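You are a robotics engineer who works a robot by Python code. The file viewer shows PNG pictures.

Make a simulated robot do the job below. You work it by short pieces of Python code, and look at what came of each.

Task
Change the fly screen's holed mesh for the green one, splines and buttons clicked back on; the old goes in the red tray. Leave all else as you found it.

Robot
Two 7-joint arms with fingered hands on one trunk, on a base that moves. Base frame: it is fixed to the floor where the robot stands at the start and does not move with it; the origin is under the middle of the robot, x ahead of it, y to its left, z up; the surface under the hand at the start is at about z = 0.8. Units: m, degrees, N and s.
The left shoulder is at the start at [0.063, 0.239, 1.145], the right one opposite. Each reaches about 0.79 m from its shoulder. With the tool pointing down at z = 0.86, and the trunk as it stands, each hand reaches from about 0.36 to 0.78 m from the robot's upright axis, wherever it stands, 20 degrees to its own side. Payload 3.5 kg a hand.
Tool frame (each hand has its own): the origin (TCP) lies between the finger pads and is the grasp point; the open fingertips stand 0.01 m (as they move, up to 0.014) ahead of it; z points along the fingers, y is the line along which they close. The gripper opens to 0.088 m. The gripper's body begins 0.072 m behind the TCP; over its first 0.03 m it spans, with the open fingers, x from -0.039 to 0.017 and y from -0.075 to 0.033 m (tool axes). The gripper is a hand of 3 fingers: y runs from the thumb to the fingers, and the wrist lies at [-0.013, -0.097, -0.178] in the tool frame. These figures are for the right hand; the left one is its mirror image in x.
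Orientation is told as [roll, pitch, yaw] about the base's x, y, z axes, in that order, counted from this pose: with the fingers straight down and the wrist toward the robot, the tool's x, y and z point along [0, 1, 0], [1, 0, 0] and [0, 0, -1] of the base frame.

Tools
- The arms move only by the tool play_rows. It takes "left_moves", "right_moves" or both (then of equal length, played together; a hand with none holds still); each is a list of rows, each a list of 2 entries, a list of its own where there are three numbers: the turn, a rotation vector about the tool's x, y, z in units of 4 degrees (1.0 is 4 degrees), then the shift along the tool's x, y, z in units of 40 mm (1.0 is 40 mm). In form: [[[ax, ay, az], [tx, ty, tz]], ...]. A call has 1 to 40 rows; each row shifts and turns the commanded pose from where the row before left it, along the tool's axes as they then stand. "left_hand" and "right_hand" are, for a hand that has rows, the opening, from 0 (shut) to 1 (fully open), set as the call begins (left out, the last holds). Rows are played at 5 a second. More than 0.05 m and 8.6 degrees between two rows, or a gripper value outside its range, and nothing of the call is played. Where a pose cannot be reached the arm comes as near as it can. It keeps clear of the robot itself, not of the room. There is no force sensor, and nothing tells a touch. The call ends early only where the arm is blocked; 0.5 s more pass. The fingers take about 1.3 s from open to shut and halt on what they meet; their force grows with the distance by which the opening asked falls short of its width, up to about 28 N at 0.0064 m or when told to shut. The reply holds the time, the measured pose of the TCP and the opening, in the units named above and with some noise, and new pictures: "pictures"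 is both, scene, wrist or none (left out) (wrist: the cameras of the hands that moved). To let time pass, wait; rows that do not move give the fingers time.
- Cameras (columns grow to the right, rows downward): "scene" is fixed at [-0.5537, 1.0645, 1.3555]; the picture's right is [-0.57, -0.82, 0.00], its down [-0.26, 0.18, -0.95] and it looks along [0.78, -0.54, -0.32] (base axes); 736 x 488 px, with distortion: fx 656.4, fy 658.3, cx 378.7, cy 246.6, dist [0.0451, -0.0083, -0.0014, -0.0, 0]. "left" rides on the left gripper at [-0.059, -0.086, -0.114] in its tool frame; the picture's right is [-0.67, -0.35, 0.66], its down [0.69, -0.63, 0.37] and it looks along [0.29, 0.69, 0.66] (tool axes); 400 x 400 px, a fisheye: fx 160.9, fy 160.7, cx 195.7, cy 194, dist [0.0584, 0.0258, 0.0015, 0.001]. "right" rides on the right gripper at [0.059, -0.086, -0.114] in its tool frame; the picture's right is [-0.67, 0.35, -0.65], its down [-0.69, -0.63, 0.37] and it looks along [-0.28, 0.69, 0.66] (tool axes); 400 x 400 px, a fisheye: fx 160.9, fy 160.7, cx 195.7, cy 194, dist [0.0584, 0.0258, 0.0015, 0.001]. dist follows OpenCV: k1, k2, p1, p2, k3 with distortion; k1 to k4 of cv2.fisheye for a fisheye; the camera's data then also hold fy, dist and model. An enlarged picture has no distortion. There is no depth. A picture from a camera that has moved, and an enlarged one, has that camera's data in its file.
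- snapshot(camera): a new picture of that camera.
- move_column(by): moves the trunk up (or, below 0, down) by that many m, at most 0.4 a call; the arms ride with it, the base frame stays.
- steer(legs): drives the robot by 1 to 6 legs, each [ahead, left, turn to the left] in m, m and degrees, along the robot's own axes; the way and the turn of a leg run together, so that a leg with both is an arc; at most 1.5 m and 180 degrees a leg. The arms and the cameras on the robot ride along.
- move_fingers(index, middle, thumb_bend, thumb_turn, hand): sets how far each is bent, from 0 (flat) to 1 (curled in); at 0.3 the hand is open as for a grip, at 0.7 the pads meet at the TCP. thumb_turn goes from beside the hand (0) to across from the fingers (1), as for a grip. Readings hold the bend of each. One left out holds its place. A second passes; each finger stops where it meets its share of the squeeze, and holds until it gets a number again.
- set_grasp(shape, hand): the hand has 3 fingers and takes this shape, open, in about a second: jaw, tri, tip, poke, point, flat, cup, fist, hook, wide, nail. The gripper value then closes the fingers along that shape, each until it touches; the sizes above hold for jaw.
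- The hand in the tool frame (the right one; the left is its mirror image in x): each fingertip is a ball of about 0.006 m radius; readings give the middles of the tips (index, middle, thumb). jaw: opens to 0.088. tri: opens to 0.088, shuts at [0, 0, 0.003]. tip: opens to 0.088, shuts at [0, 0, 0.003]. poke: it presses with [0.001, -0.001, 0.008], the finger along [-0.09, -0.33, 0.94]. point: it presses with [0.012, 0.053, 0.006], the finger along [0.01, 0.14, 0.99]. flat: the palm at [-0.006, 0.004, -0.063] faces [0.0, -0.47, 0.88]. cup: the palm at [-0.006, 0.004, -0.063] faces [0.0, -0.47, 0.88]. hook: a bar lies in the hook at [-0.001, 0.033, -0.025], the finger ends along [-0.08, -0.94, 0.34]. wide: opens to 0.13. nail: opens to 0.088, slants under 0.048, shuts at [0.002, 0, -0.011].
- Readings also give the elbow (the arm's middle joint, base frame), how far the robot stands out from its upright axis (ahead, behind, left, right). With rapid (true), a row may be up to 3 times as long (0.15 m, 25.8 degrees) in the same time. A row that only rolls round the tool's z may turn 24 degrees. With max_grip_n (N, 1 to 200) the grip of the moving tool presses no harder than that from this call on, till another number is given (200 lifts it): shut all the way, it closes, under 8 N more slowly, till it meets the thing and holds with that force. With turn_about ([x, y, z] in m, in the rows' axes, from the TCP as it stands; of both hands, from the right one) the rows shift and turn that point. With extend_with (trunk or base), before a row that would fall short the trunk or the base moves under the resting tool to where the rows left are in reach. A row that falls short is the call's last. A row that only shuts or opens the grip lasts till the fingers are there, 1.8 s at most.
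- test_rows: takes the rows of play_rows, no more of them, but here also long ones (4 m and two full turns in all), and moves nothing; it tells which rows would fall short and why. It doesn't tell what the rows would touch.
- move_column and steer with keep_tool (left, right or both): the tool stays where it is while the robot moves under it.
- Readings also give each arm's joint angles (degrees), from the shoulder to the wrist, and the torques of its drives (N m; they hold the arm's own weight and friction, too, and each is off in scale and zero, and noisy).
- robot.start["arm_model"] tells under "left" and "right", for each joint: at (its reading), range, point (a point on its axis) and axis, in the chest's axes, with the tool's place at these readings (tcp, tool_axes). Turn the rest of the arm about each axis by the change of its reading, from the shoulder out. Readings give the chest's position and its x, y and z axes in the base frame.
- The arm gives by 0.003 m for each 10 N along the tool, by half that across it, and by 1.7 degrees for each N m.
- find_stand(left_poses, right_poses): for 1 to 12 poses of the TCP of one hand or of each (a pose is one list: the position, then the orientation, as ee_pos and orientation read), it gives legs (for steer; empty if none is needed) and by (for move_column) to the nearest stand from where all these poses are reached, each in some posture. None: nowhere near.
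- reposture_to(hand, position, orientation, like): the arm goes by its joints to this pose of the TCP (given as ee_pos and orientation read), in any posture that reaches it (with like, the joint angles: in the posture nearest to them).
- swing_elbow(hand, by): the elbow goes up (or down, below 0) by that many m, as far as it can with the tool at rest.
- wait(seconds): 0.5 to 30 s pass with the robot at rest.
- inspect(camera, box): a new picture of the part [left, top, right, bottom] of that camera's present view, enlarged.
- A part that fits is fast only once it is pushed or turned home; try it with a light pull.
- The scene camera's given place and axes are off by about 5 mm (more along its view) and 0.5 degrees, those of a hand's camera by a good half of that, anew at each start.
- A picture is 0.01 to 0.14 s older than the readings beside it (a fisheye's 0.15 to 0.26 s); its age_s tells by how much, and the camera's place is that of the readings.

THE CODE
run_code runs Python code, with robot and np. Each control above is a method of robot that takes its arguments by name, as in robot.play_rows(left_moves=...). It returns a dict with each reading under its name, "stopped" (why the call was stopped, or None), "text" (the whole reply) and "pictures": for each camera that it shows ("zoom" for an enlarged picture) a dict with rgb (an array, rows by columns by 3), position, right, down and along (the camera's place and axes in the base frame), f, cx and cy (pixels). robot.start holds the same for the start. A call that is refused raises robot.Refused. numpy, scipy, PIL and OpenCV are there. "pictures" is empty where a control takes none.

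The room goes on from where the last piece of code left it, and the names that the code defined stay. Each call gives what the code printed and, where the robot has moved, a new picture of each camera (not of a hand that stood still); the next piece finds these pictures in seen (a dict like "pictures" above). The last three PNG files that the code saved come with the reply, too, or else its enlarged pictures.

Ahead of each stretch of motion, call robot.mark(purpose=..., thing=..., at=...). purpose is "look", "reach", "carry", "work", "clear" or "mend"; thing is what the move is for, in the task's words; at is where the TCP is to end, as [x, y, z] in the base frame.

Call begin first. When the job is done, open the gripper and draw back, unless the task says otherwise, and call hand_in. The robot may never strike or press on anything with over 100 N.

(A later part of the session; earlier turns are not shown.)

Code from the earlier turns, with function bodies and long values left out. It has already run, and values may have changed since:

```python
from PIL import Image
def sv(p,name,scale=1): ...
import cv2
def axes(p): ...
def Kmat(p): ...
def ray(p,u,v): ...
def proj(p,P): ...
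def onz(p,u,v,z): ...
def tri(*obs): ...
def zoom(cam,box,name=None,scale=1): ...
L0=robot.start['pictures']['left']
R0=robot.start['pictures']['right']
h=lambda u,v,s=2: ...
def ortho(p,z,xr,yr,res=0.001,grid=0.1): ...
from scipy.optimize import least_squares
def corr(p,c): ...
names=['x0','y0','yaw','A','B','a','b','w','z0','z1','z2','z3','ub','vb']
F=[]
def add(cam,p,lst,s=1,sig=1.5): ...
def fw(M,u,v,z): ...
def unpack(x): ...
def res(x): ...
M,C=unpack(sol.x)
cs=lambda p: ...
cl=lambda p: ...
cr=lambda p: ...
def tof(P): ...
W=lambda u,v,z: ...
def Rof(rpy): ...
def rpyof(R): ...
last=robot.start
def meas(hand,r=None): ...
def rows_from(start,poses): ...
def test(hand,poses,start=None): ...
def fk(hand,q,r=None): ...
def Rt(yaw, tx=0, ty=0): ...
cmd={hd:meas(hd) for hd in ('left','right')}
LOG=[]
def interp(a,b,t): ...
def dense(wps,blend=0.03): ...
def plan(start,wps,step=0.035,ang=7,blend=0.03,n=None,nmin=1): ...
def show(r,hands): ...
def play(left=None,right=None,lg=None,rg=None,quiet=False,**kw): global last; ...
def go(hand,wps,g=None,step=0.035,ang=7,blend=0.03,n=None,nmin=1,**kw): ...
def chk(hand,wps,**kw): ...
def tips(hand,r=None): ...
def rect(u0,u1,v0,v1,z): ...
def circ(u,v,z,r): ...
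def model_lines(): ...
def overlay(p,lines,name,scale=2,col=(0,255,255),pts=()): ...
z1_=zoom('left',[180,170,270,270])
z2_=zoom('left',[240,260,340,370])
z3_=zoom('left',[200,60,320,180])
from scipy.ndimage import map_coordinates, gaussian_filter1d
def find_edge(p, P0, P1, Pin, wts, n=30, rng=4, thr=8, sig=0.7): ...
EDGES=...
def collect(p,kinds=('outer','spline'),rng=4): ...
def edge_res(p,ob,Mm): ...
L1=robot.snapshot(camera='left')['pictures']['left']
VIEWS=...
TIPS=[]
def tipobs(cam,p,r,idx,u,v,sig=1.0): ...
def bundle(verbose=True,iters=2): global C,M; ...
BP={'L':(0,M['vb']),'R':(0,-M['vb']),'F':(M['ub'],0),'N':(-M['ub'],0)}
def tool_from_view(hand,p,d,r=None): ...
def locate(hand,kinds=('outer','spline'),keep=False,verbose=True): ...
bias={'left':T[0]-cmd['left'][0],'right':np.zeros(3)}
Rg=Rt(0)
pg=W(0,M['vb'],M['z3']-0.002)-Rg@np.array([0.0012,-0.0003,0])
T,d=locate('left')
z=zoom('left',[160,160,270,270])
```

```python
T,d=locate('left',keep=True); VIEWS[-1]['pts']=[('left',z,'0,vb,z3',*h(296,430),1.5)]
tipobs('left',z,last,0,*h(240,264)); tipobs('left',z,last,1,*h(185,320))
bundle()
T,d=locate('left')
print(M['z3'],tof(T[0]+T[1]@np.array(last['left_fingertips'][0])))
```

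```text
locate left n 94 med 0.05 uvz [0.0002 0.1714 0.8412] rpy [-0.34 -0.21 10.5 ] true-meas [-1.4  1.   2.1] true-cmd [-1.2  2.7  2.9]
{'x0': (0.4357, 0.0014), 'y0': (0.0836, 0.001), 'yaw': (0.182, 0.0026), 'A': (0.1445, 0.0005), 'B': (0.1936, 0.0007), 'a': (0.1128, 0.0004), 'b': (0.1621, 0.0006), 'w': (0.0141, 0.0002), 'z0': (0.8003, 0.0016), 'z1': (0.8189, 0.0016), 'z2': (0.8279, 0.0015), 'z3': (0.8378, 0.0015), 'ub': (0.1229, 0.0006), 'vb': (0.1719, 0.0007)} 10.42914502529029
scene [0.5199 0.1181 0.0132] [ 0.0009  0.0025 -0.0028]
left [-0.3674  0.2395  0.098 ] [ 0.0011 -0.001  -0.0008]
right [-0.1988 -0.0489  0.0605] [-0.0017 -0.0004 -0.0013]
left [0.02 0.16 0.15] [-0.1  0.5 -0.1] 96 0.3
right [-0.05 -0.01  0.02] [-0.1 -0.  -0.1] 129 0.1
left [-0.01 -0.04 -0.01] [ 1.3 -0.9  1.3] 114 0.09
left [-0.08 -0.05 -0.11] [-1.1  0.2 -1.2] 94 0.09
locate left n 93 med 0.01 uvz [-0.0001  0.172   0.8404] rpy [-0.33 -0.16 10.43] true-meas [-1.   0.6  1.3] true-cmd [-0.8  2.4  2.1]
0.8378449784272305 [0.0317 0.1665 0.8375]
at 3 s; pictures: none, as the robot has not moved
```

```python
YW=np.degrees(M['yaw']); BP={'L':(0,M['vb']),'R':(0,-M['vb']),'F':(M['ub'],0),'N':(-M['ub'],0)}
def rel(hand,du=0,dv=0,dz=0,R=None):
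    return (cmd[hand][0]+W(du,dv,dz)-W(0,0,0), cmd[hand][1] if R is None else R)
def grip(hand,g,n=1,**kw): return play(**{hand:[cmd[hand]]*n,hand[0]+'g':g},**kw)
r=go('left',[rel('left',0,-0.001,-0.0048)],n=1)
T,d=locate('left')
r=grip('left',0,max_grip_n=20)
T,d=locate('left'); REC={'bL':dict(T=T,cmd=cmd['left'],r=last)}
z=zoom('left',[160,160,270,270]); REC['bL']['z0']=z; overlay(corr(z,C['left']+d),model_lines(),'a.png',pts=[T[0]+T[1]@np.array(t) for t in last['left_fingertips']])
robot.mark(purpose='work',thing='left button',at=list(map(float,cmd['left'][0]+[0,0,0.03])))
r=go('left',[rel('left',0,0,0.005)],n=3)
T,d=locate('left')
z=zoom('left',[160,160,270,270]); overlay(corr(z,C['left']+d),model_lines(),'b.png')
zz=zoom('scene',[375,255,495,335]); overlay(cs(zz),model_lines(),'c.png',1)
```

```text
left uvz [-0.0005  0.1713  0.8343] rpy [-0.3, -0.1, 10.3] err_mm [-1.3  2.6  0.8] rot [-0.3 -0.2 -0.1] w 0.0531 
  tips [[-0.0055, 0.0318, 0.003], [0.0085, 0.0317, 0.0032], [0.0, -0.0334, 0.0033]] 
  q [21.2, 64.5, -35.4, 134.7, 51.7, -96.3, 102.6] tq [5.78, 6.79, 5.07, 2.7, -0.3, 0.09, 0.1] elb [0.1423, 0.4963, 1.0091]
t 3.9 stopped None chest [0.0153, -0.0152, 1.1503]
locate left n 88 med 0.01 uvz [-0.0013  0.173   0.8365] rpy [-0.27 -0.17 10.38] true-meas [-1.1  1.5  2.2] true-cmd [-2.4  4.2  3. ]
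left uvz [-0.0001  0.1713  0.8342] rpy [-0.3, -0.2, 10.4] err_mm [-0.9  2.7  0.7] rot [-0.3 -0.3 -0. ] w 0.0273 
  tips [[-0.0045, 0.0197, 0.0029], [0.009, 0.0203, 0.0023], [-0.0012, -0.0203, 0.0038]] 
  q [21.2, 64.5, -35.4, 134.7, 51.7, -96.4, 102.6] tq [5.65, 7.41, 4.97, 3.17, -0.11, 0.23, 0.02] elb [0.1427, 0.498, 1.0073]
t 5.8 stopped None chest [0.0155, -0.0152, 1.1503]
locate left n 90 med 0.02 uvz [-0.0014  0.1729  0.833 ] rpy [-0.25 -0.11 10.57] true-meas [-1.6  1.3 -1.2] true-cmd [-2.5  4.  -0.5]
left uvz [0.001  0.1712 0.8375] rpy [-0.3, -0.1, 10.4] err_mm [ 0.2  2.8 -1. ] rot [-0.3 -0.2 -0. ] w 0.0267 
  tips [[-0.0045, 0.0197, 0.0029], [0.0095, 0.0186, 0.0032], [-0.0012, -0.0203, 0.0038]] 
  q [21.6, 64.6, -35.0, 135.0, 52.6, -97.1, 102.8] tq [6.96, 7.74, 6.56, 3.87, -0.7, -0.14, 0.07] elb [0.1434, 0.4984, 1.005]
t 6.9 stopped None chest [0.0159, -0.0149, 1.1503]
locate left n 89 med 0.07 uvz [-0.0004  0.1715  0.8343] rpy [-0.5   0.04 10.63] true-meas [-1.3 -0.  -3.2] true-cmd [-1.2  2.8 -4.2]
at 7 s; pictures: scene, left, a.png, b.png, c.png
```

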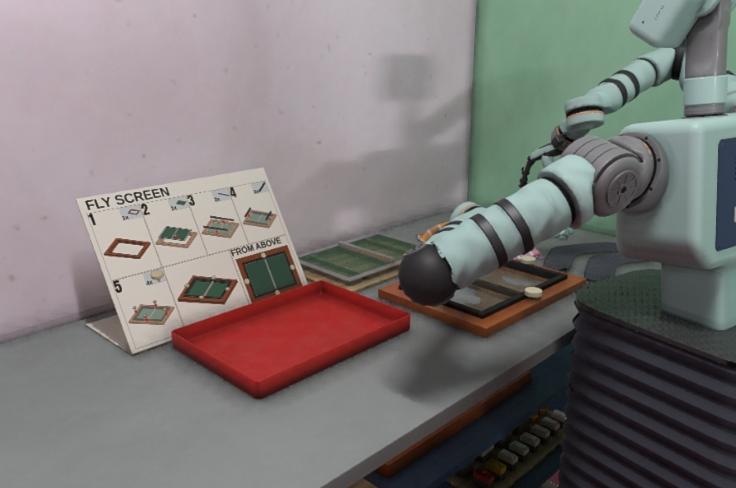

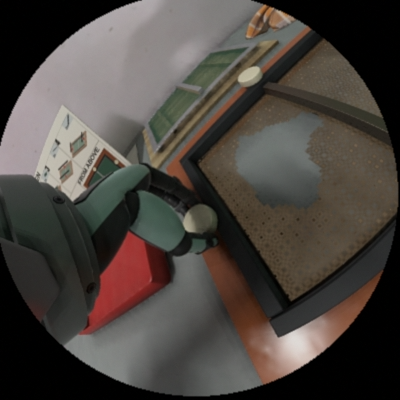

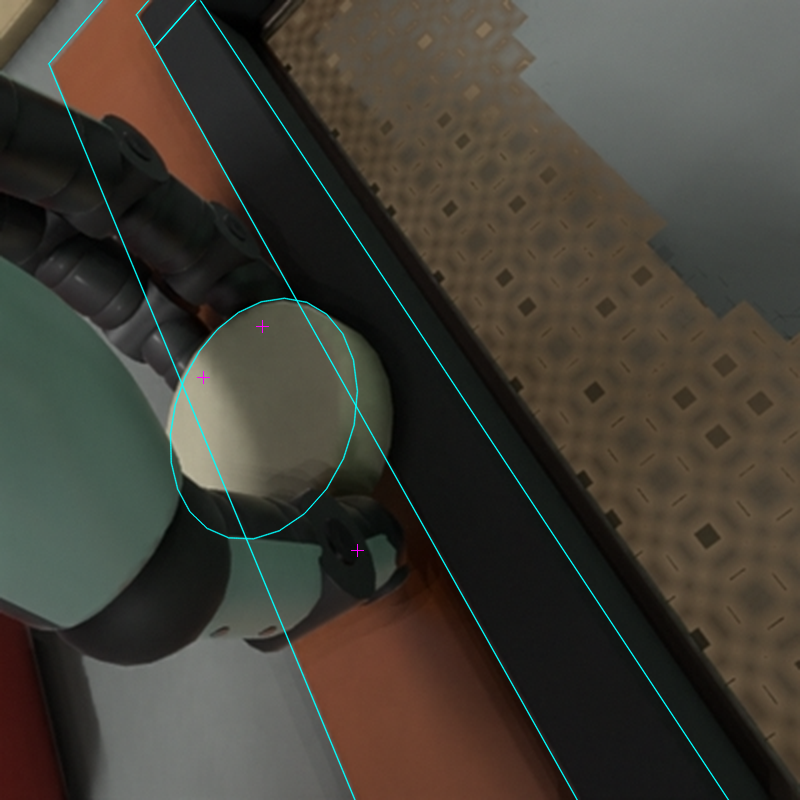

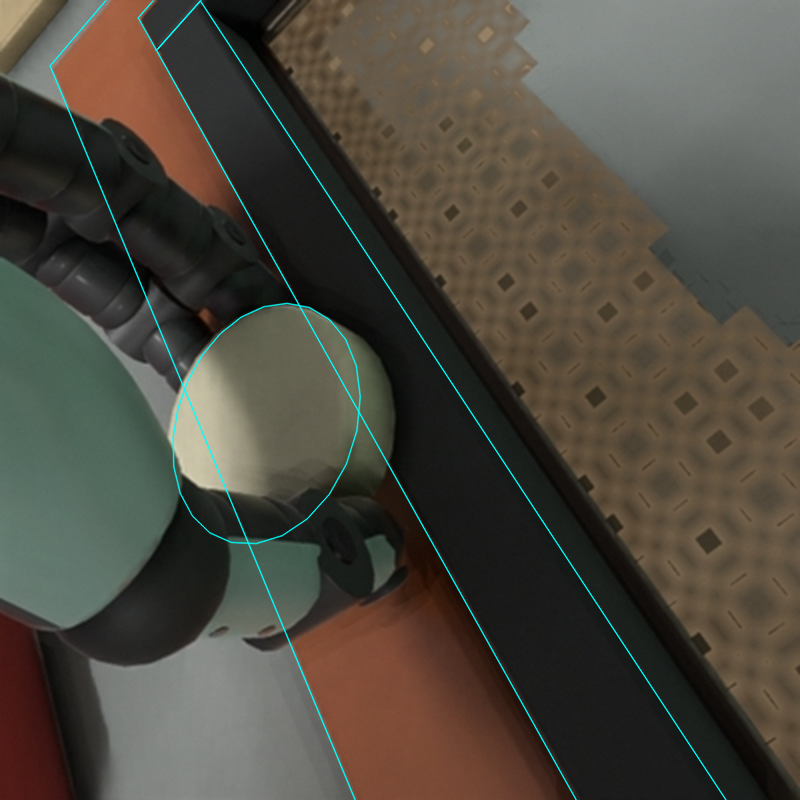

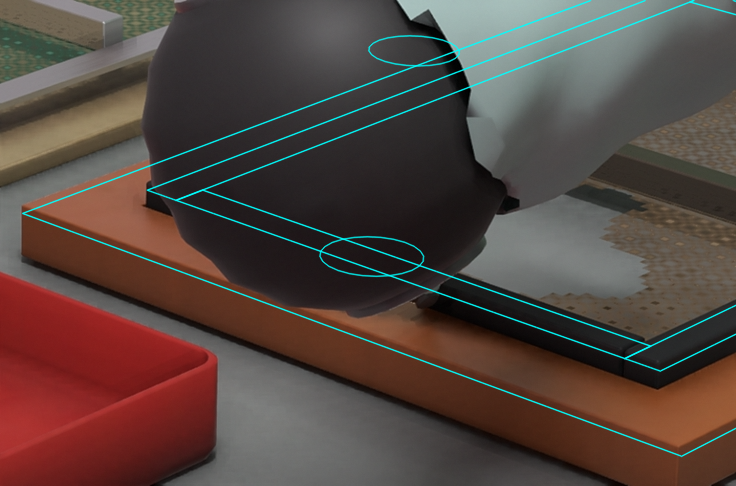

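```python
r=robot.snapshot(camera='left'); print(r['text'], r['pictures']['left']['age_s'], r['taken'])
tgt=(W(0,0,0.865),Rt(90))
pr=plan(cmd['right'],[tgt],step=0.03,ang=8)
print(len(pr),test('right',pr+plan(tgt,[(W(0,0,0.82),Rt(90))]),cmd['right']))
```

```text
taken 0.259 
15 every row is in reach
right fingertips at the last pose, as now bent (base frame): [[0.419, 0.131, 0.818], [0.433, 0.135, 0.817], [0.442, 0.035, 0.819]]
at 7 s; pictures: scene
```

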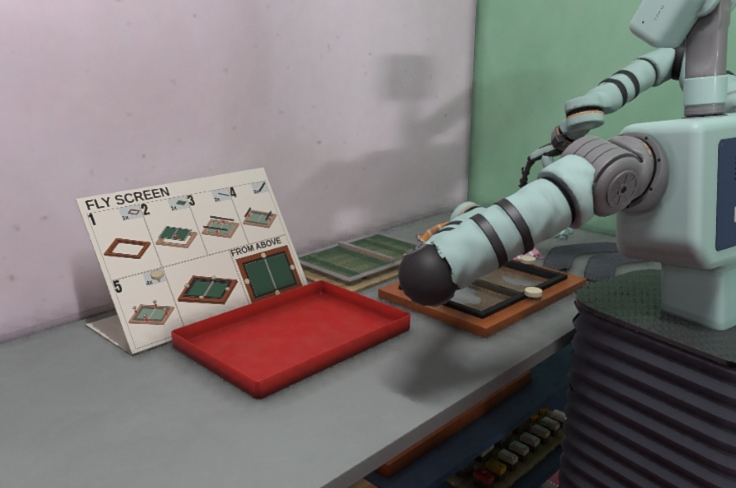

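```python
robot.mark(purpose='reach',thing='old mesh bar, to hold the frame down',at=list(map(float,W(0,0,0.821))))
pl=plan(cmd['left'],[rel('left',0,0,-0.005)],n=3)
r=play(left=pl,right=pr+[pr[-1]],rg=0.32)
print(r['text'].split('\n')[-6:])
T,d=locate('right',keep=True)
T2,d2=locate('left')
z=zoom('right',[130,150,240,260]); overlay(corr(z,C['right']+d),model_lines()+[rect(-.096,.096,-.005,.005,M['z2']-.004)],'a.png',pts=[T[0]+T[1]@np.array(t) for t in last['right_fingertips']])
zz=zoom('scene',[375,255,495,335]); overlay(cs(zz),model_lines(),'c.png',1)
```

```text
left uvz [-0.0007  0.1729  0.8335] rpy [-0.1, -0.3, 10.5] err_mm [-1.7  4.1  0. ] rot [-0.  -0.3  0.1] w 0.0267 
  tips [[-0.0045, 0.0197, 0.0029], [0.0105, 0.0192, 0.0033], [-0.0012, -0.0203, 0.0038]] 
  q [21.3, 64.0, -35.7, 134.3, 51.5, -96.7, 102.6] tq [5.34, 6.86, 4.17, 2.85, 0.08, 0.05, 0.02] elb [0.1391, 0.4951, 1.009]
right uvz [-0.0028  0.0022  0.8637] rpy [0.3, 0.0, 100.2] err_mm [-3.1  1.7 -1.3] rot [-0.1  0.3 -0.2] w 0.0282 
  tips [[0.0048, 0.0203, 0.0024], [-0.0097, 0.0199, 0.0038], [-0.0001, -0.0207, 0.0014]] 
  q [124.8, 10.5, -138.3, 84.6, -131.3, -30.4, -104.7] tq [13.95, 5.05, 2.56, -3.38, 0.25, 0.04, 0.09] elb [0.3436, -0.1358, 1.2644]
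t 11.5 stopped None chest [0.0156, -0.0132, 1.1516]
["right joints allow a turn about the tool's z of: [170.0, -60.0]", 'trunk travel left (down, up): [-0.225, 0.23]', 'robot x, y, heading: [-0.0008, -0.0002, -0.0]', 'stands out: [0.515, 0.231, 0.556, 0.321]', 'chest position: [0.0156, -0.0132, 1.1516]', 'chest axes: [[0.9901, 0.0016, -0.1405], [0.0, 0.9999, 0.0116], [0.1405, -0.0114, 0.99]]']
locate right n 103 med 0.13 uvz [0.0024 0.0013 0.8642] rpy [  0.04   0.2  100.13] true-meas [5.2 0.  0.5] true-cmd [ 2.1  1.7 -0.8]
locate left n 78 med 0.05 uvz [-0.0028  0.1738  0.8328] rpy [-0.1  -0.21 10.71] true-meas [-2.3  0.5 -0.7] true-cmd [-4.   4.7 -0.7]
at 12 s; pictures: scene, right, left, a.png, c.png
```

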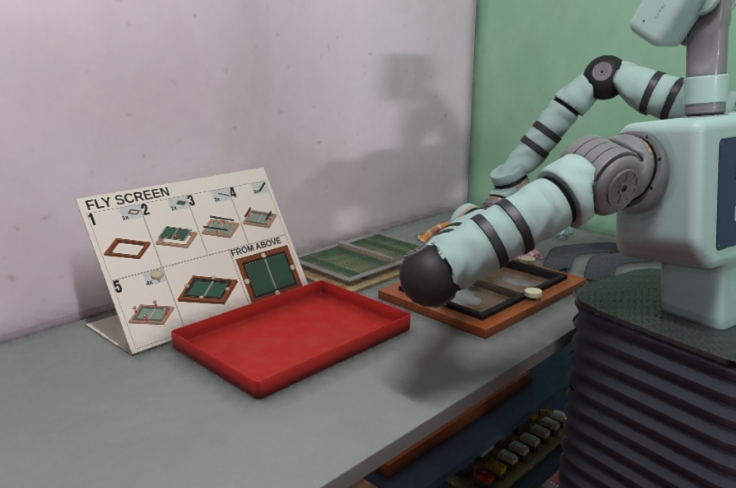

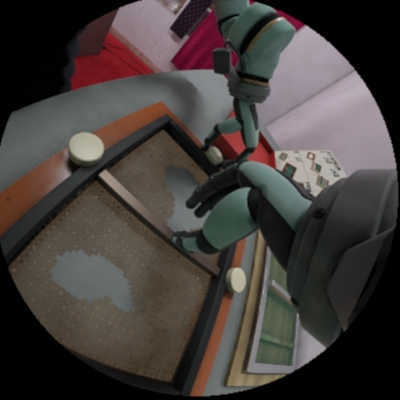

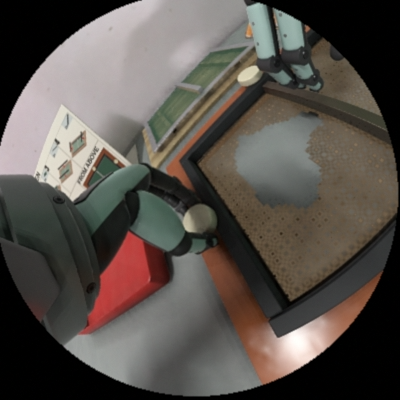

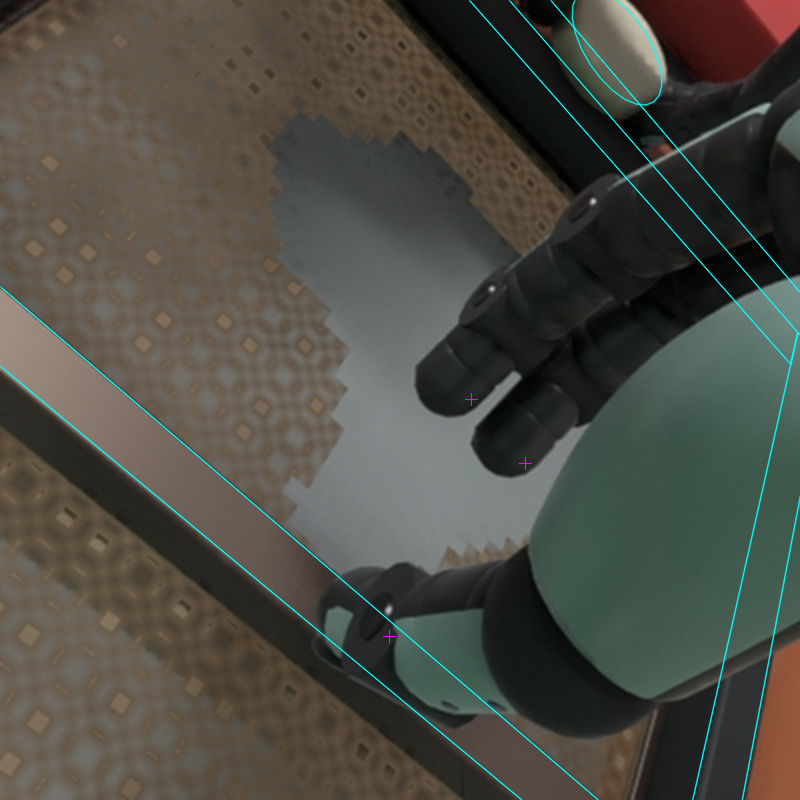

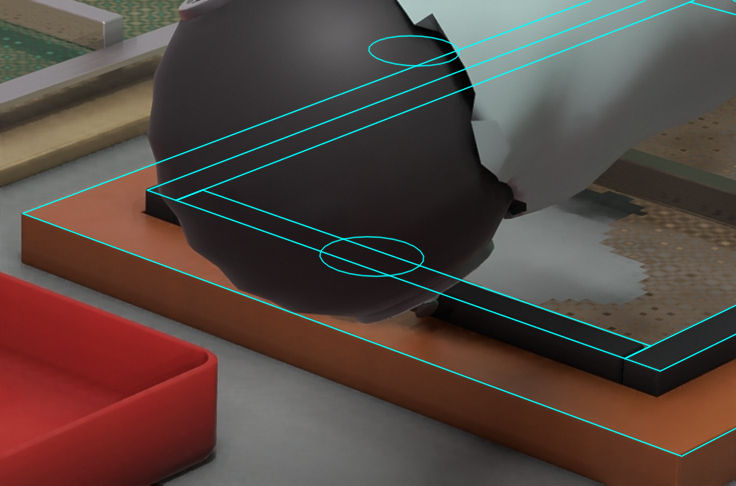

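```python
tipobs('right',z,last,0,*h(450,381)); tipobs('right',z,last,1,*h(506,443))
del VIEWS[3]
locate('left',keep=True)
bundle()
def upd():
    global YW,BP
    YW=np.degrees(M['yaw']); BP={'L':(0,M['vb']),'R':(0,-M['vb']),'F':(M['ub'],0),'N':(-M['ub'],0)}
upd()
T,d=locate('right'); T2,d2=locate('left')
overlay(corr(z,C['right']+d),model_lines()+[rect(-.096,.096,-.005,.005,M['z2']-.004)],'a.png',pts=[T[0]+T[1]@np.array(t) for t in last['right_fingertips']])
```

```text
locate left n 78 med 0.04 uvz [-0.0028  0.1738  0.8328] rpy [-0.09 -0.2  10.71] true-meas [-2.2  0.5 -0.7] true-cmd [-4.   4.6 -0.7]
{'x0': (0.4338, 0.0009), 'y0': (0.0818, 0.0006), 'yaw': (0.1798, 0.0022), 'A': (0.1444, 0.0004), 'B': (0.1939, 0.0005), 'a': (0.1128, 0.0003), 'b': (0.1623, 0.0005), 'w': (0.0141, 0.0002), 'z0': (0.8029, 0.0012), 'z1': (0.8216, 0.0011), 'z2': (0.8305, 0.0011), 'z3': (0.8407, 0.0011), 'ub': (0.1229, 0.0005), 'vb': (0.1722, 0.0006)} 10.301915952082705
scene [0.5351 0.2726 0.0358] [-0.0006  0.0004 -0.0043]
left [-0.2623  0.2524  0.1634] [ 0.0012 -0.0009 -0.004 ]
right [-0.4053 -0.1149  0.1421] [ 0.0016  0.0017 -0.0041]
left [0.09 0.18 0.12] [-0.3 -0.1 -0.3] 96 0.3
right [ 0.06 -0.02  0.03] [-0.6 -0.5  0.2] 129 0.11
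left [ 0.03 -0.03 -0.  ] [ 0.9 -1.2  0.9] 114 0.09
right [-0.09 -0.03 -0.  ] [ 0.5  0.  -0.4] 104 0.1
left [-0.19 -0.01 -0.07] [ 0.2  1.3 -1. ] 78 0.08
locate right n 103 med 0.09 uvz [-0.0002  0.0032  0.8642] rpy [  0.32   0.1  100.14] true-meas [ 0.5 -0.4  0.5] true-cmd [-2.7  1.3 -0.8]
locate left n 78 med 0.05 uvz [-0.0008  0.1751  0.8333] rpy [-0.09 -0.22 10.68] true-meas [-2.1  0.5 -0.2] true-cmd [-3.8  4.6 -0.2]
at 12 s; pictures: a.png
```

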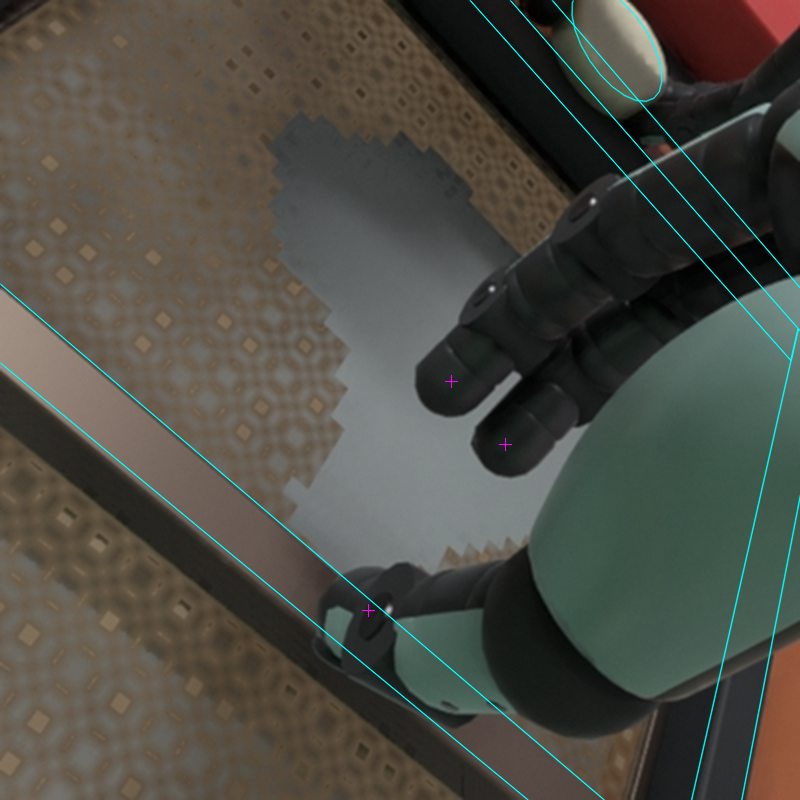

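```python
bias['right']=T[0]-cmd['right'][0]
def settle(ps,k=2): return list(ps)+[ps[-1]]*k
r=play(right=settle(plan(cmd['right'],[(W(0,0,0.8235)-bias['right'],Rt(90))],step=0.015),1))
T,d=locate('right'); T2,d2=locate('left')
zA=zoom('left',[270,30,350,110]); overlay(corr(zA,C['left']+d2),model_lines()+[rect(-.096,.096,-.005,.005,M['z2']-.004)],'a.png',pts=[T[0]+T[1]@np.array(t) for t in last['right_fingertips']])
z=zoom('right',[130,150,240,260]); overlay(corr(z,C['right']+d),model_lines()+[rect(-.096,.096,-.005,.005,M['z2']-.004)],'b.png',pts=[T[0]+T[1]@np.array(t) for t in last['right_fingertips']])
zz=zoom('scene',[440,235,530,295]); overlay(cs(zz),[rect(-.096,.096,-.005,.005,M['z2']-.004)],'c.png',1,pts=[T[0]+T[1]@np.array(t) for t in last['right_fingertips']])
```

```text
right uvz [ 0.0002 -0.0005  0.8242] rpy [0.3, 0.0, 100.2] err_mm [-2.4  0.9 -0.1] rot [-0.1  0.3 -0.1] w 0.0282 
  tips [[0.0048, 0.0203, 0.0024], [-0.0097, 0.0199, 0.0038], [-0.0001, -0.0207, 0.0014]] 
  q [117.5, 9.9, -137.0, 81.1, -136.6, -27.1, -105.9] tq [15.06, 4.54, 2.66, -2.76, 0.25, 0.05, 0.08] elb [0.3545, -0.1419, 1.2286]
t 13.0 stopped None chest [0.0142, -0.0141, 1.1531]
locate right n 102 med 0.1 uvz [ 0.0015 -0.0001  0.8237] rpy [  0.27  -0.03 100.17] true-meas [ 1.2  0.6 -0.5] true-cmd [-1.2  1.4 -0.6]
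locate left n 82 med 0.04 uvz [-0.0007  0.1751  0.8334] rpy [-0.08 -0.24 10.65] true-meas [-2.   0.5 -0.2] true-cmd [-3.7  4.6 -0.1]
at 13 s; pictures: scene, right, a.png, b.png, c.png
```

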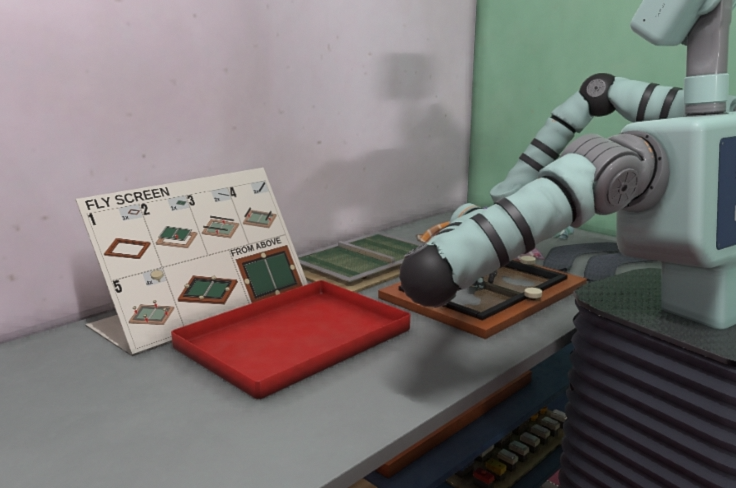

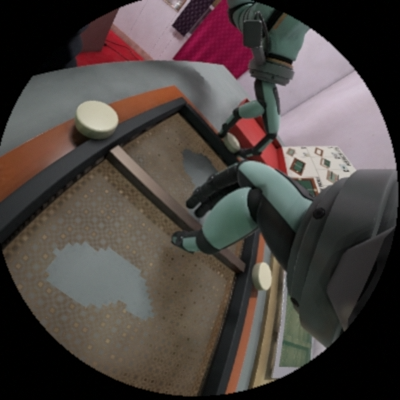

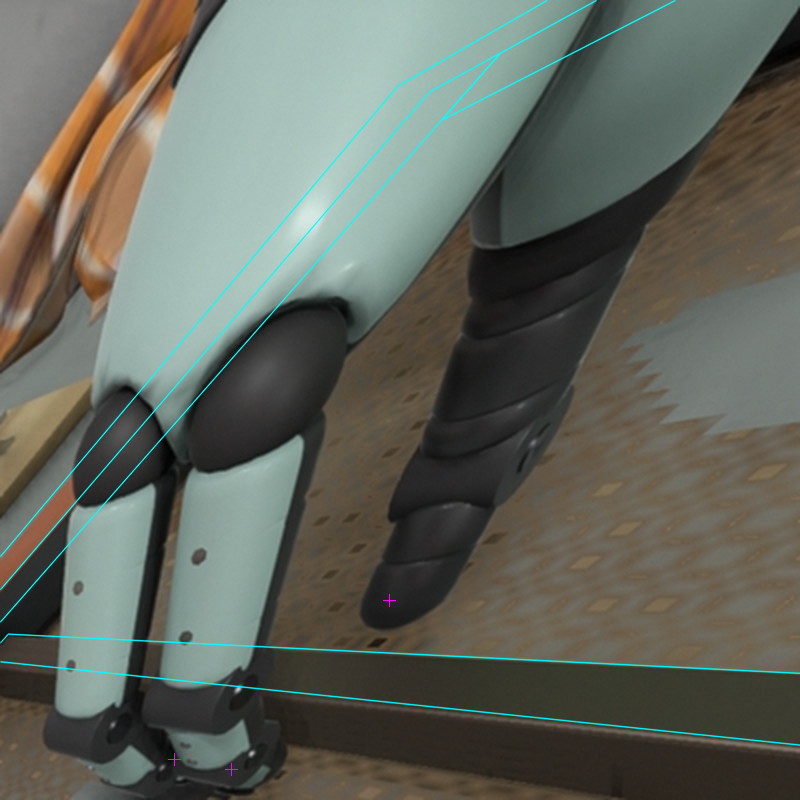

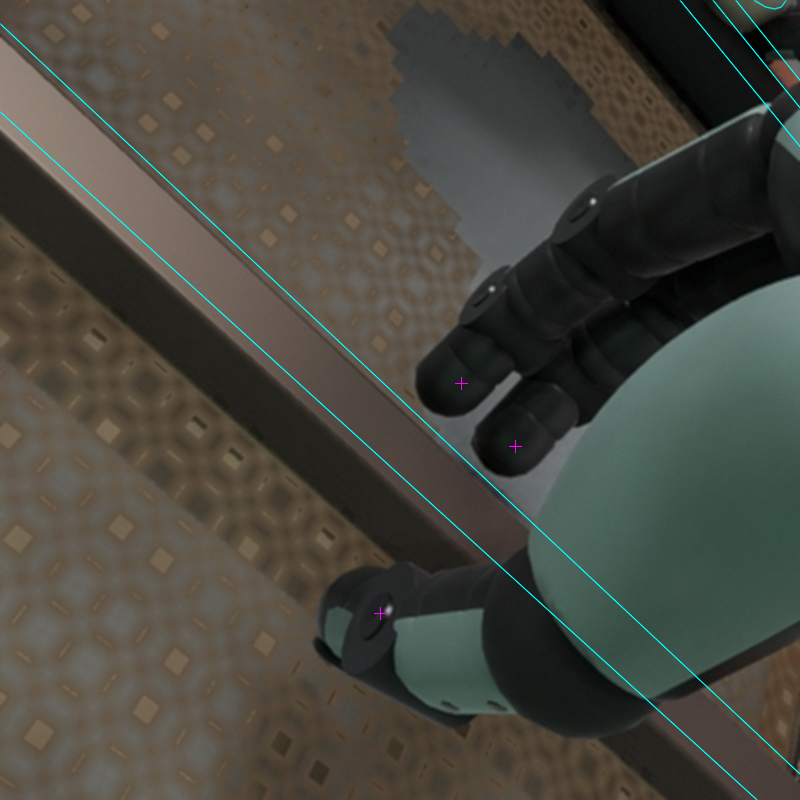

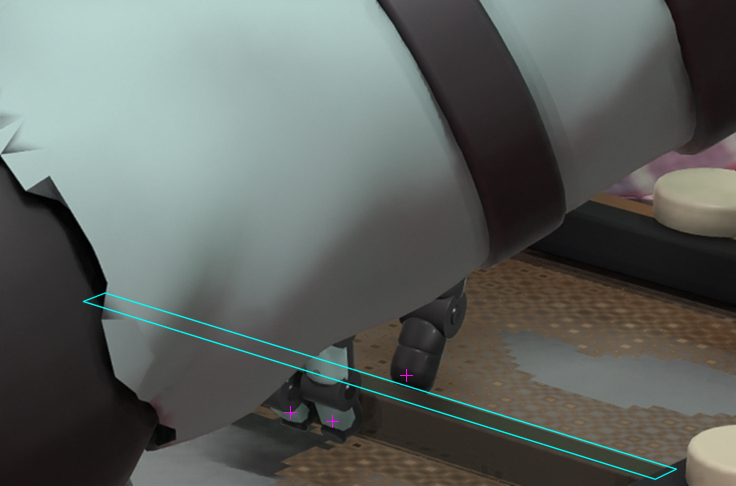

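```python
def mount_of(hand,p,r):
    pos,R=meas(hand,r); return R.T@(np.array(p['position'])-pos), R.T@axes(p).T
MT={}
for hd,p in (('left',L0),('right',R0)):
    t,Rm=mount_of(hd,p,robot.start); print(hd,t,Rm.T.ravel()); MT[hd]=(t,Rm)
    p=robot.snapshot(camera=hd)['pictures'][hd]; t,Rm=mount_of(hd,p,last); print('  now',t,Rm.T.ravel())
    p=seen.get(hd)
    if p is not None: t,Rm=mount_of(hd,p,last); print('  seen',t,Rm.T.ravel())
t,Rm=mount_of('left',L1,LOG[0]); print(t,Rm.T.ravel())
t,Rm=mount_of('right',VIEWS[3]['p'],LOG[-2]); print(t,Rm.T.ravel())
```

```text
left [-0.058  -0.0859 -0.114 ] [-0.6697 -0.3463  0.657   0.6853 -0.6289  0.3672  0.286   0.696   0.6585]
  now [-0.0603 -0.0841 -0.1143] [-0.6698 -0.3491  0.6555  0.6856 -0.6295  0.3654  0.2851  0.6941  0.661 ]
  seen [-0.0603 -0.0841 -0.1143] [-0.6698 -0.3491  0.6555  0.6856 -0.6295  0.3654  0.2851  0.6941  0.661 ]
right [ 0.0577 -0.0868 -0.1143] [-0.6693  0.3495 -0.6557 -0.6857 -0.6306  0.3636 -0.2865  0.6929  0.6616]
  now [ 0.0603 -0.0865 -0.1147] [-0.671   0.3486 -0.6544 -0.685  -0.629   0.3673 -0.2836  0.6948  0.6609]
  seen [ 0.0603 -0.0865 -0.1147] [-0.671   0.3486 -0.6544 -0.685  -0.629   0.3673 -0.2836  0.6948  0.6609]
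[-0.0592 -0.0862 -0.1146] [-0.6688 -0.3484  0.6568  0.6858 -0.6302  0.364   0.2872  0.6938  0.6604]
[ 0.0589 -0.086  -0.115 ] [-0.6692  0.3486 -0.6561 -0.6866 -0.6279  0.3666 -0.2842  0.6959  0.6596]
at 13 s; pictures: none, as the robot has not moved
```

```python
def orth(A):
    U,_,Vt=np.linalg.svd(A); return U@Vt
MT={'left':(np.array([-0.0591,-0.0859,-0.1143]),orth(np.array([[-.6695,-.3486,.656],[.6858,-.6293,.3655],[.2852,.6947,.6604]]).T)),
    'right':(np.array([0.0591,-0.0859,-0.1143]),orth(np.array([[-.6695,.3486,-.656],[-.6858,-.6293,.3655],[-.2852,.6947,.6604]]).T))}
def tool_of(hand,p):
    t,Rm=MT[hand]; R=orth(axes(p).T)@Rm.T; return np.array(p['position'])-R@t,R
def true(hand): return tool_of(hand,robot.snapshot(camera=hand)['pictures'][hand])
def tool_from_view(hand,p,d,r=None):
    pos,R=tool_of(hand,p); a=corr(p,C[hand]); b=corr(p,C[hand]+d)
    dR=axes(b).T@axes(a); return b['position']+dR@(pos-a['position']), dR@R
old=list(TIPS); TIPS=[]
def tipobs(cam,p,tip,u,v,sig=1.2):
    pos,R=tool_of(cam,p); TIPS.append((cam,p,pos+R@np.array(tip),u,v,sig))
tipobs('left',z1_,[-0.0055,0.0318,0.003],*h(152,217)); tipobs('left',z1_,[0.0085,0.0317,0.0032],*h(92,277))
tipobs('right',z,last['right_fingertips'][0],*h(450,381)); tipobs('right',z,last['right_fingertips'][1],*h(506,443))
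locate('right',keep=True)
import inspect as _i
def bundle(verbose=True,iters=2,sp=.0003,sa=.04):
    global M,C
    n=len(names)
    for it in range(iters):
        for V in VIEWS:
            if V.get('frozen'): continue
            V['ob']=collect(corr(V['p'],C[V['cam']]+V['d']),V['kinds'],rng=3 if it==0 else 2)
        def res(x):
            Mm,Cc=unpack(x); r=[]
            for cam,p,e,u,v,sg in F:
                if cam=='scene': r+=list((proj(corr(p,Cc[cam]),fw(Mm,*eval(e,{},Mm)))[0]-[u,v])/sg)
            for cam,p,P,u,v,sg in TIPS: r+=list((proj(corr(p,Cc[cam]),P)[0]-[u,v])/sg)
            for i,V in enumerate(VIEWS):
                d=x[n+18+6*i:n+24+6*i]; c=Cc[V['cam']]+d
                for cam,p,e,u,v,sg in V['pts']: r+=list((proj(corr(p,c),fw(Mm,*eval(e,{},Mm)))[0]-[u,v])/sg/1.5)
                e=edge_res(corr(V['p'],c),V['ob'],Mm)/0.3; r+=list(np.sign(e)*np.sqrt(np.log1p(e**2))*0.6)
                k=V.get('loose',1); r+=list(d[:3]/np.radians(sa)/k)+list(d[3:]/sp/k)
            for k,(sa_,st) in dict(scene=(.5,.005),left=(.3,.003),right=(.3,.003)).items():
                r+=list(Cc[k][:3]/np.radians(sa_))+list(Cc[k][3:]/st)
            return np.array(r)
        x0=np.r_[[M[k] for k in names],C['scene'],C['left'],C['right'],np.concatenate([V['d'] for V in VIEWS])]
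        sol=least_squares(res,x0,x_scale=0.001,max_nfev=25); M,C=unpack(sol.x)
        for i,V in enumerate(VIEWS): V['d']=sol.x[n+18+6*i:n+24+6*i]
    upd()
    if verbose:
        sd=np.sqrt(np.diag(np.linalg.inv(sol.jac.T@sol.jac)))
        print({k:(round(float(M[k]),4),round(float(s),4)) for k,s in zip(names,sd)},np.degrees(M['yaw']))
        for k in C: print(k,np.degrees(C[k][:3]),C[k][3:])
        for V in VIEWS:
            e=edge_res(corr(V['p'],C[V['cam']]+V['d']),V['ob'],M); print(V['cam'],np.round(np.degrees(V['d'][:3]),2),np.round(V['d'][3:]*1000,1),len(e),np.round(np.median(np.abs(e)),2))
        print('tips',[np.round(proj(corr(p,C[cam]),P)[0]-[u,v],1).tolist() for cam,p,P,u,v,sg in TIPS])
bundle()
for hd in ('left','right'):
    T=true(hd); print(hd,tof(T[0]),rpyof(T[1]),np.round((T[0]-cmd[hd][0])*1000,1))
```

```text
locate right n 103 med 0.11 uvz [ 0.0001 -0.0008  0.824 ] rpy [  0.43  -0.03 100.17] true-meas [-0.1 -0.3 -0.2] true-cmd [-2.4  0.5 -0.3]
{'x0': (0.4326, 0.0004), 'y0': (0.0818, 0.0003), 'yaw': (0.1795, 0.0015), 'A': (0.1447, 0.0003), 'B': (0.194, 0.0003), 'a': (0.1133, 0.0002), 'b': (0.1625, 0.0003), 'w': (0.0145, 0.0002), 'z0': (0.8045, 0.0008), 'z1': (0.8234, 0.0006), 'z2': (0.832, 0.0006), 'z3': (0.8425, 0.0007), 'ub': (0.1235, 0.0004), 'vb': (0.1726, 0.0005)} 10.287201507926062
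scene [0.5386 0.2422 0.0532] [ 0.0005 -0.001  -0.009 ]
left [-0.178   0.3958  0.1377] [ 0.0003 -0.0002 -0.0055]
right [-0.4421 -0.1176  0.1719] [ 0.0023  0.001  -0.0062]
left [0.01 0.04 0.02] [ 0.2  0.  -0.3] 96 0.1
right [ 0.01 -0.01  0.  ] [-0.1 -0.1 -0. ] 129 0.1
left [ 0.05 -0.01 -0.04] [ 0.4 -0.9  0.2] 114 0.1
right [ 0.   -0.01 -0.01] [ 0.1 -0.4 -0.5] 103 0.1
left [-0.06 -0.01  0.02] [-0.3  0.8  0.1] 71 0.19
right [-0.01  0.01  0.01] [0.  0.4 0.4] 101 0.11
tips [[-1.3, 0.2], [0.0, 0.3], [0.7, 0.2], [-0.6, 0.5]]
left [0.0041 0.1729 0.8336] [-0.1241 -0.2567 10.5049] [0.2 3.2 0.1]
right [ 0.     -0.0012  0.8245] [  0.4356  -0.0113 100.2089] [-3.7  0.   0.2]
at 13 s; pictures: none, as the robot has not moved
```

```python
Tr=true('right'); th=Tr[0]+Tr[1]@np.array(last['right_fingertips'][2])
print(proj(cl(zA),th),h(395,597),proj(cs(zz),th),(412,372))
r=grip('right',0,max_grip_n=200)
robot.mark(purpose='work',thing='old mesh bar, to hold the frame down',at=list(map(float,cmd['right'][0]-[0,0,0.004])))
T0=true('right')
r=play(right=settle(plan(cmd['right'],[rel('right',0,0,-0.005)],n=2),2))
T1=true('right'); print(tof(T0[0]),tof(T1[0]),rpyof(T1[1]))
zoom('left',[270,30,350,110],'a.png',2)
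robot.mark(purpose='work',thing='left button',at=list(map(float,cmd['left'][0]+[0,0,0.03])))
Tl0=true('left'); REC['bL']['T']=Tl0; REC['bL']['z0']=zoom('left',[160,160,270,270])
r=play(left=settle(plan(cmd['left'],[rel('left',0,0,0.008)],n=4),1))
Tl=true('left'); print(tof(Tl0[0]),tof(Tl[0]),rpyof(Tl[1]),tof(true('right')[0]))
zoom('right',[200,105,280,185],'b.png',2)
zz=zoom('scene',[375,255,495,335]); overlay(cs(zz),model_lines(),'c.png',1)
```

```text
[[202.189  301.6054]] (197.25, 298.25) [[412.425  378.3752]] (412, 372)
right uvz [ 0.0016 -0.0008  0.824 ] rpy [0.3, 0.0, 100.2] err_mm [-2.2  0.8 -0.3] rot [-0.1  0.3 -0.1] w 0.0065 
  tips [[0.0051, 0.0075, 0.0028], [-0.0076, 0.0093, 0.0028], [-0.0001, -0.0105, 0.0019]] 
  q [117.4, 9.9, -137.0, 81.1, -136.6, -27.0, -106.1] tq [14.46, 5.47, 3.52, -3.11, 0.27, -0.1, 0.12] elb [0.3545, -0.1419, 1.2286]
t 14.7 stopped None chest [0.0143, -0.0141, 1.1531]
right uvz [ 0.0023 -0.0001  0.825 ] rpy [0.2, -0.1, 100.2] err_mm [-1.7  1.6  5.7] rot [ 0.1  0.2 -0.1] w 0.0063 
  tips [[0.0051, 0.0075, 0.0028], [-0.0073, 0.0079, 0.0028], [-0.0001, -0.0105, 0.0019]] 
  q [117.1, 9.8, -137.0, 80.6, -136.6, -27.2, -106.0] tq [10.92, 2.66, 0.89, -1.77, -0.14, 0.46, 0.04] elb [0.356, -0.1404, 1.2248]
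t 15.8 stopped None chest [0.0125, -0.0137, 1.1527]
[ 0.0001 -0.0013  0.8243] [-0.0001 -0.0003  0.8223] [  0.2767  -0.0847 100.2367]
left uvz [0.002  0.1743 0.8411] rpy [-0.1, -0.4, 10.4] err_mm [-2.1  4.2 -0.4] rot [-0.  -0.4 -0. ] w 0.0285 
  tips [[-0.0045, 0.0197, 0.0029], [0.0085, 0.02, 0.0026], [0.0018, -0.0216, 0.002]] 
  q [21.6, 64.5, -35.0, 134.9, 52.8, -97.4, 102.8] tq [5.62, 7.28, 5.01, 2.89, -0.23, -0.05, 0.01] elb [0.1425, 0.4993, 1.0095]
t 17.1 stopped None chest [0.0126, -0.0137, 1.1526]
[0.0039 0.1727 0.8336] [0.0023 0.173  0.8405] [-0.0877 -0.2737 10.3284] [-0.0002 -0.      0.8223]
at 17 s; pictures: scene, right, left, a.png, b.png, c.png
```

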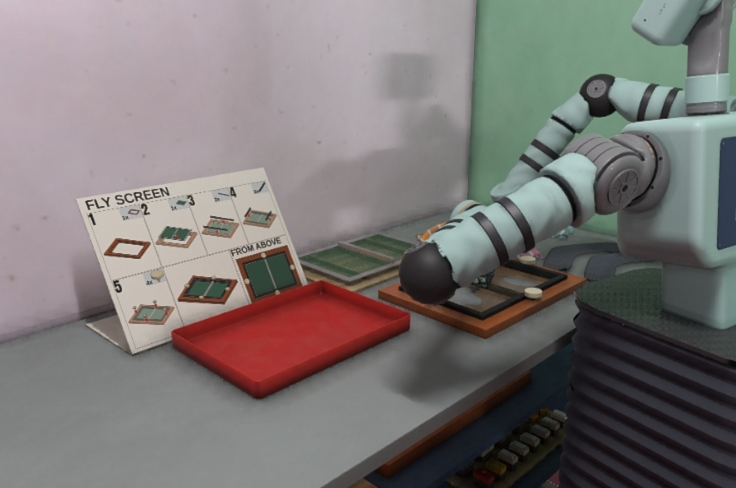

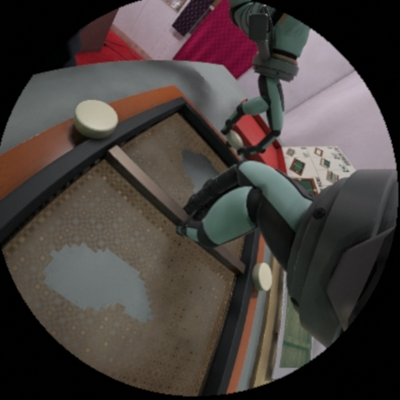

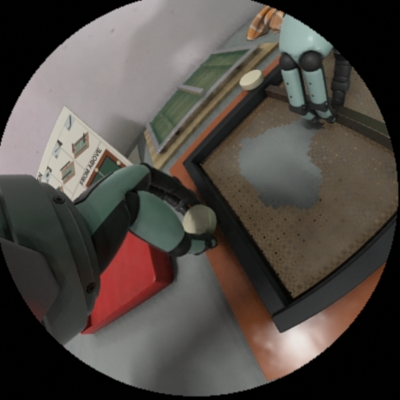

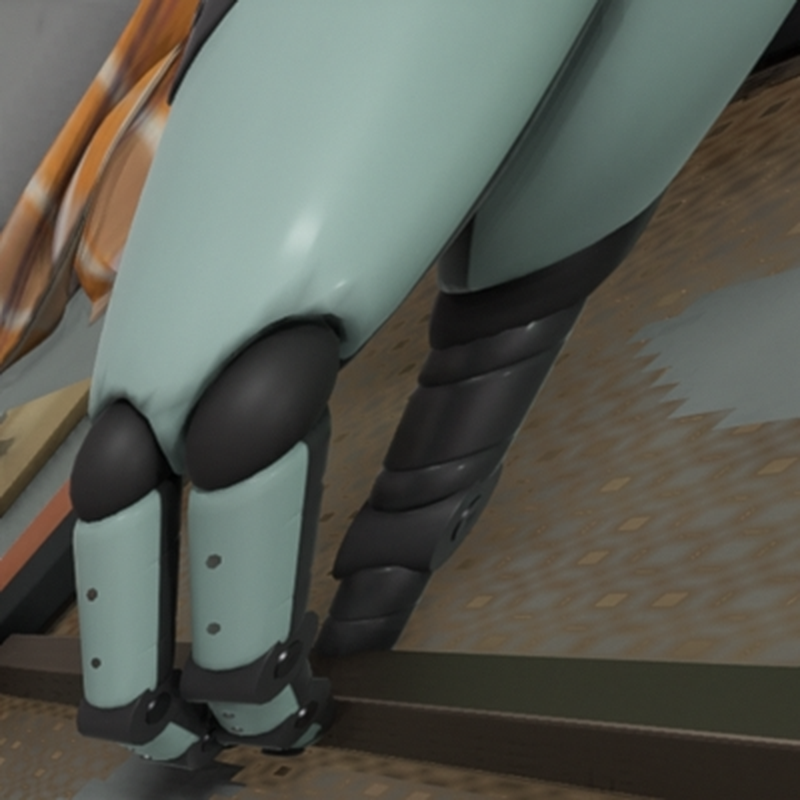

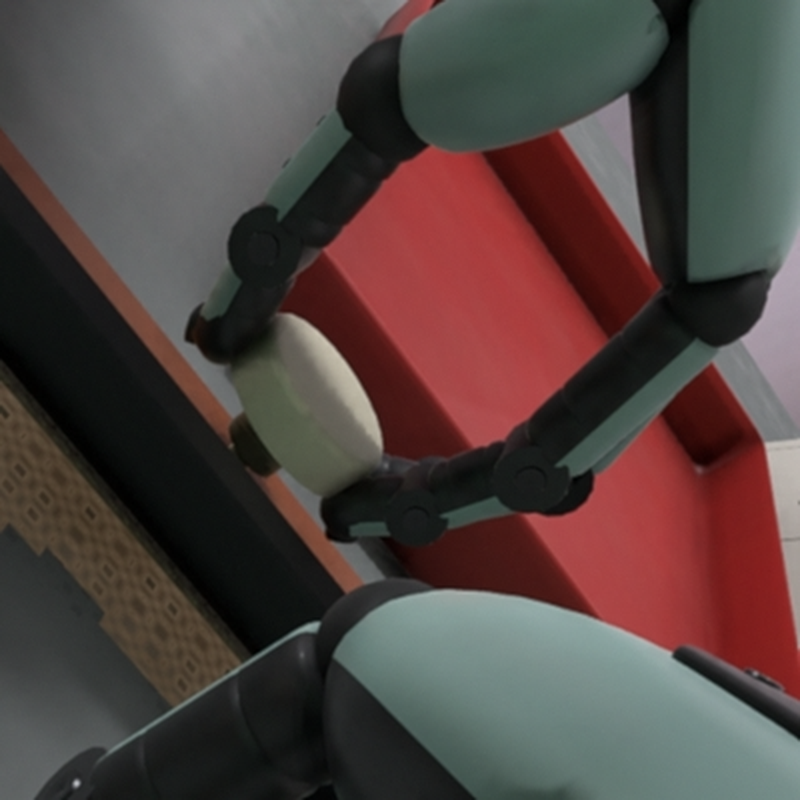

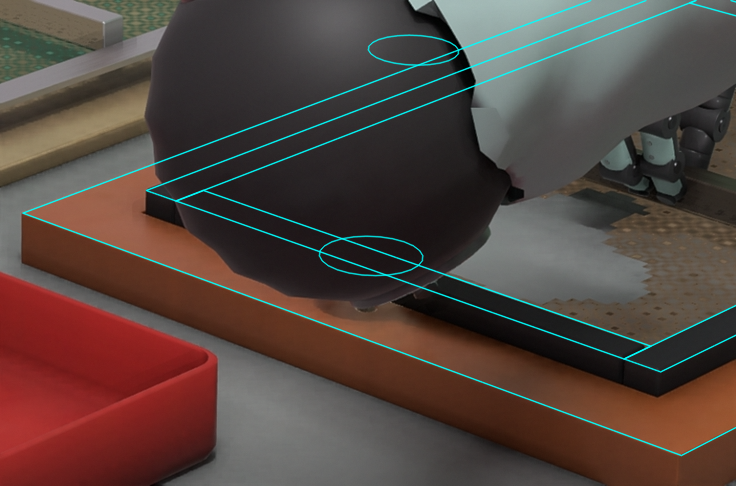

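```python
TIPS.append(('left',zA,th,*h(395,597),1.5)); TIPS.append(('scene',zz if False else None,th,412,372,2.0))
TIPS.pop()
robot.mark(purpose='carry',thing='left button',at=list(map(float,W(-0.09,0.29,0.826))))
r=play(left=settle(plan(cmd['left'],[rel('left',0,0,0.025)],step=0.012),1))
Tl=true('left'); print(tof(Tl[0]),rpyof(Tl[1]))
zb=zoom('right',[215,105,275,165],'a.png',2)
zc=zoom('scene',[405,265,465,305],'b.png')
zd=zoom('left',[160,160,270,270],'c.png',2)
```

```text
left uvz [0.0016 0.1726 0.8662] rpy [-0.1, -0.3, 10.4] err_mm [-2.2  2.5 -0.3] rot [-0.  -0.3 -0. ] w 0.0286 
  tips [[-0.0038, 0.0203, 0.0037], [0.0085, 0.02, 0.0026], [0.0008, -0.0217, 0.004]] 
  q [23.6, 66.1, -32.4, 137.5, 59.0, -101.5, 104.6] tq [6.45, 6.77, 5.01, 2.68, -0.37, -0.08, 0.09] elb [0.1496, 0.5004, 1.0229]
t 18.6 stopped None chest [0.0128, -0.0134, 1.1526]
[0.0021 0.1722 0.8665] [-0.1539 -0.2081 10.4208]
at 19 s; pictures: scene, left, a.png, b.png, c.png
```

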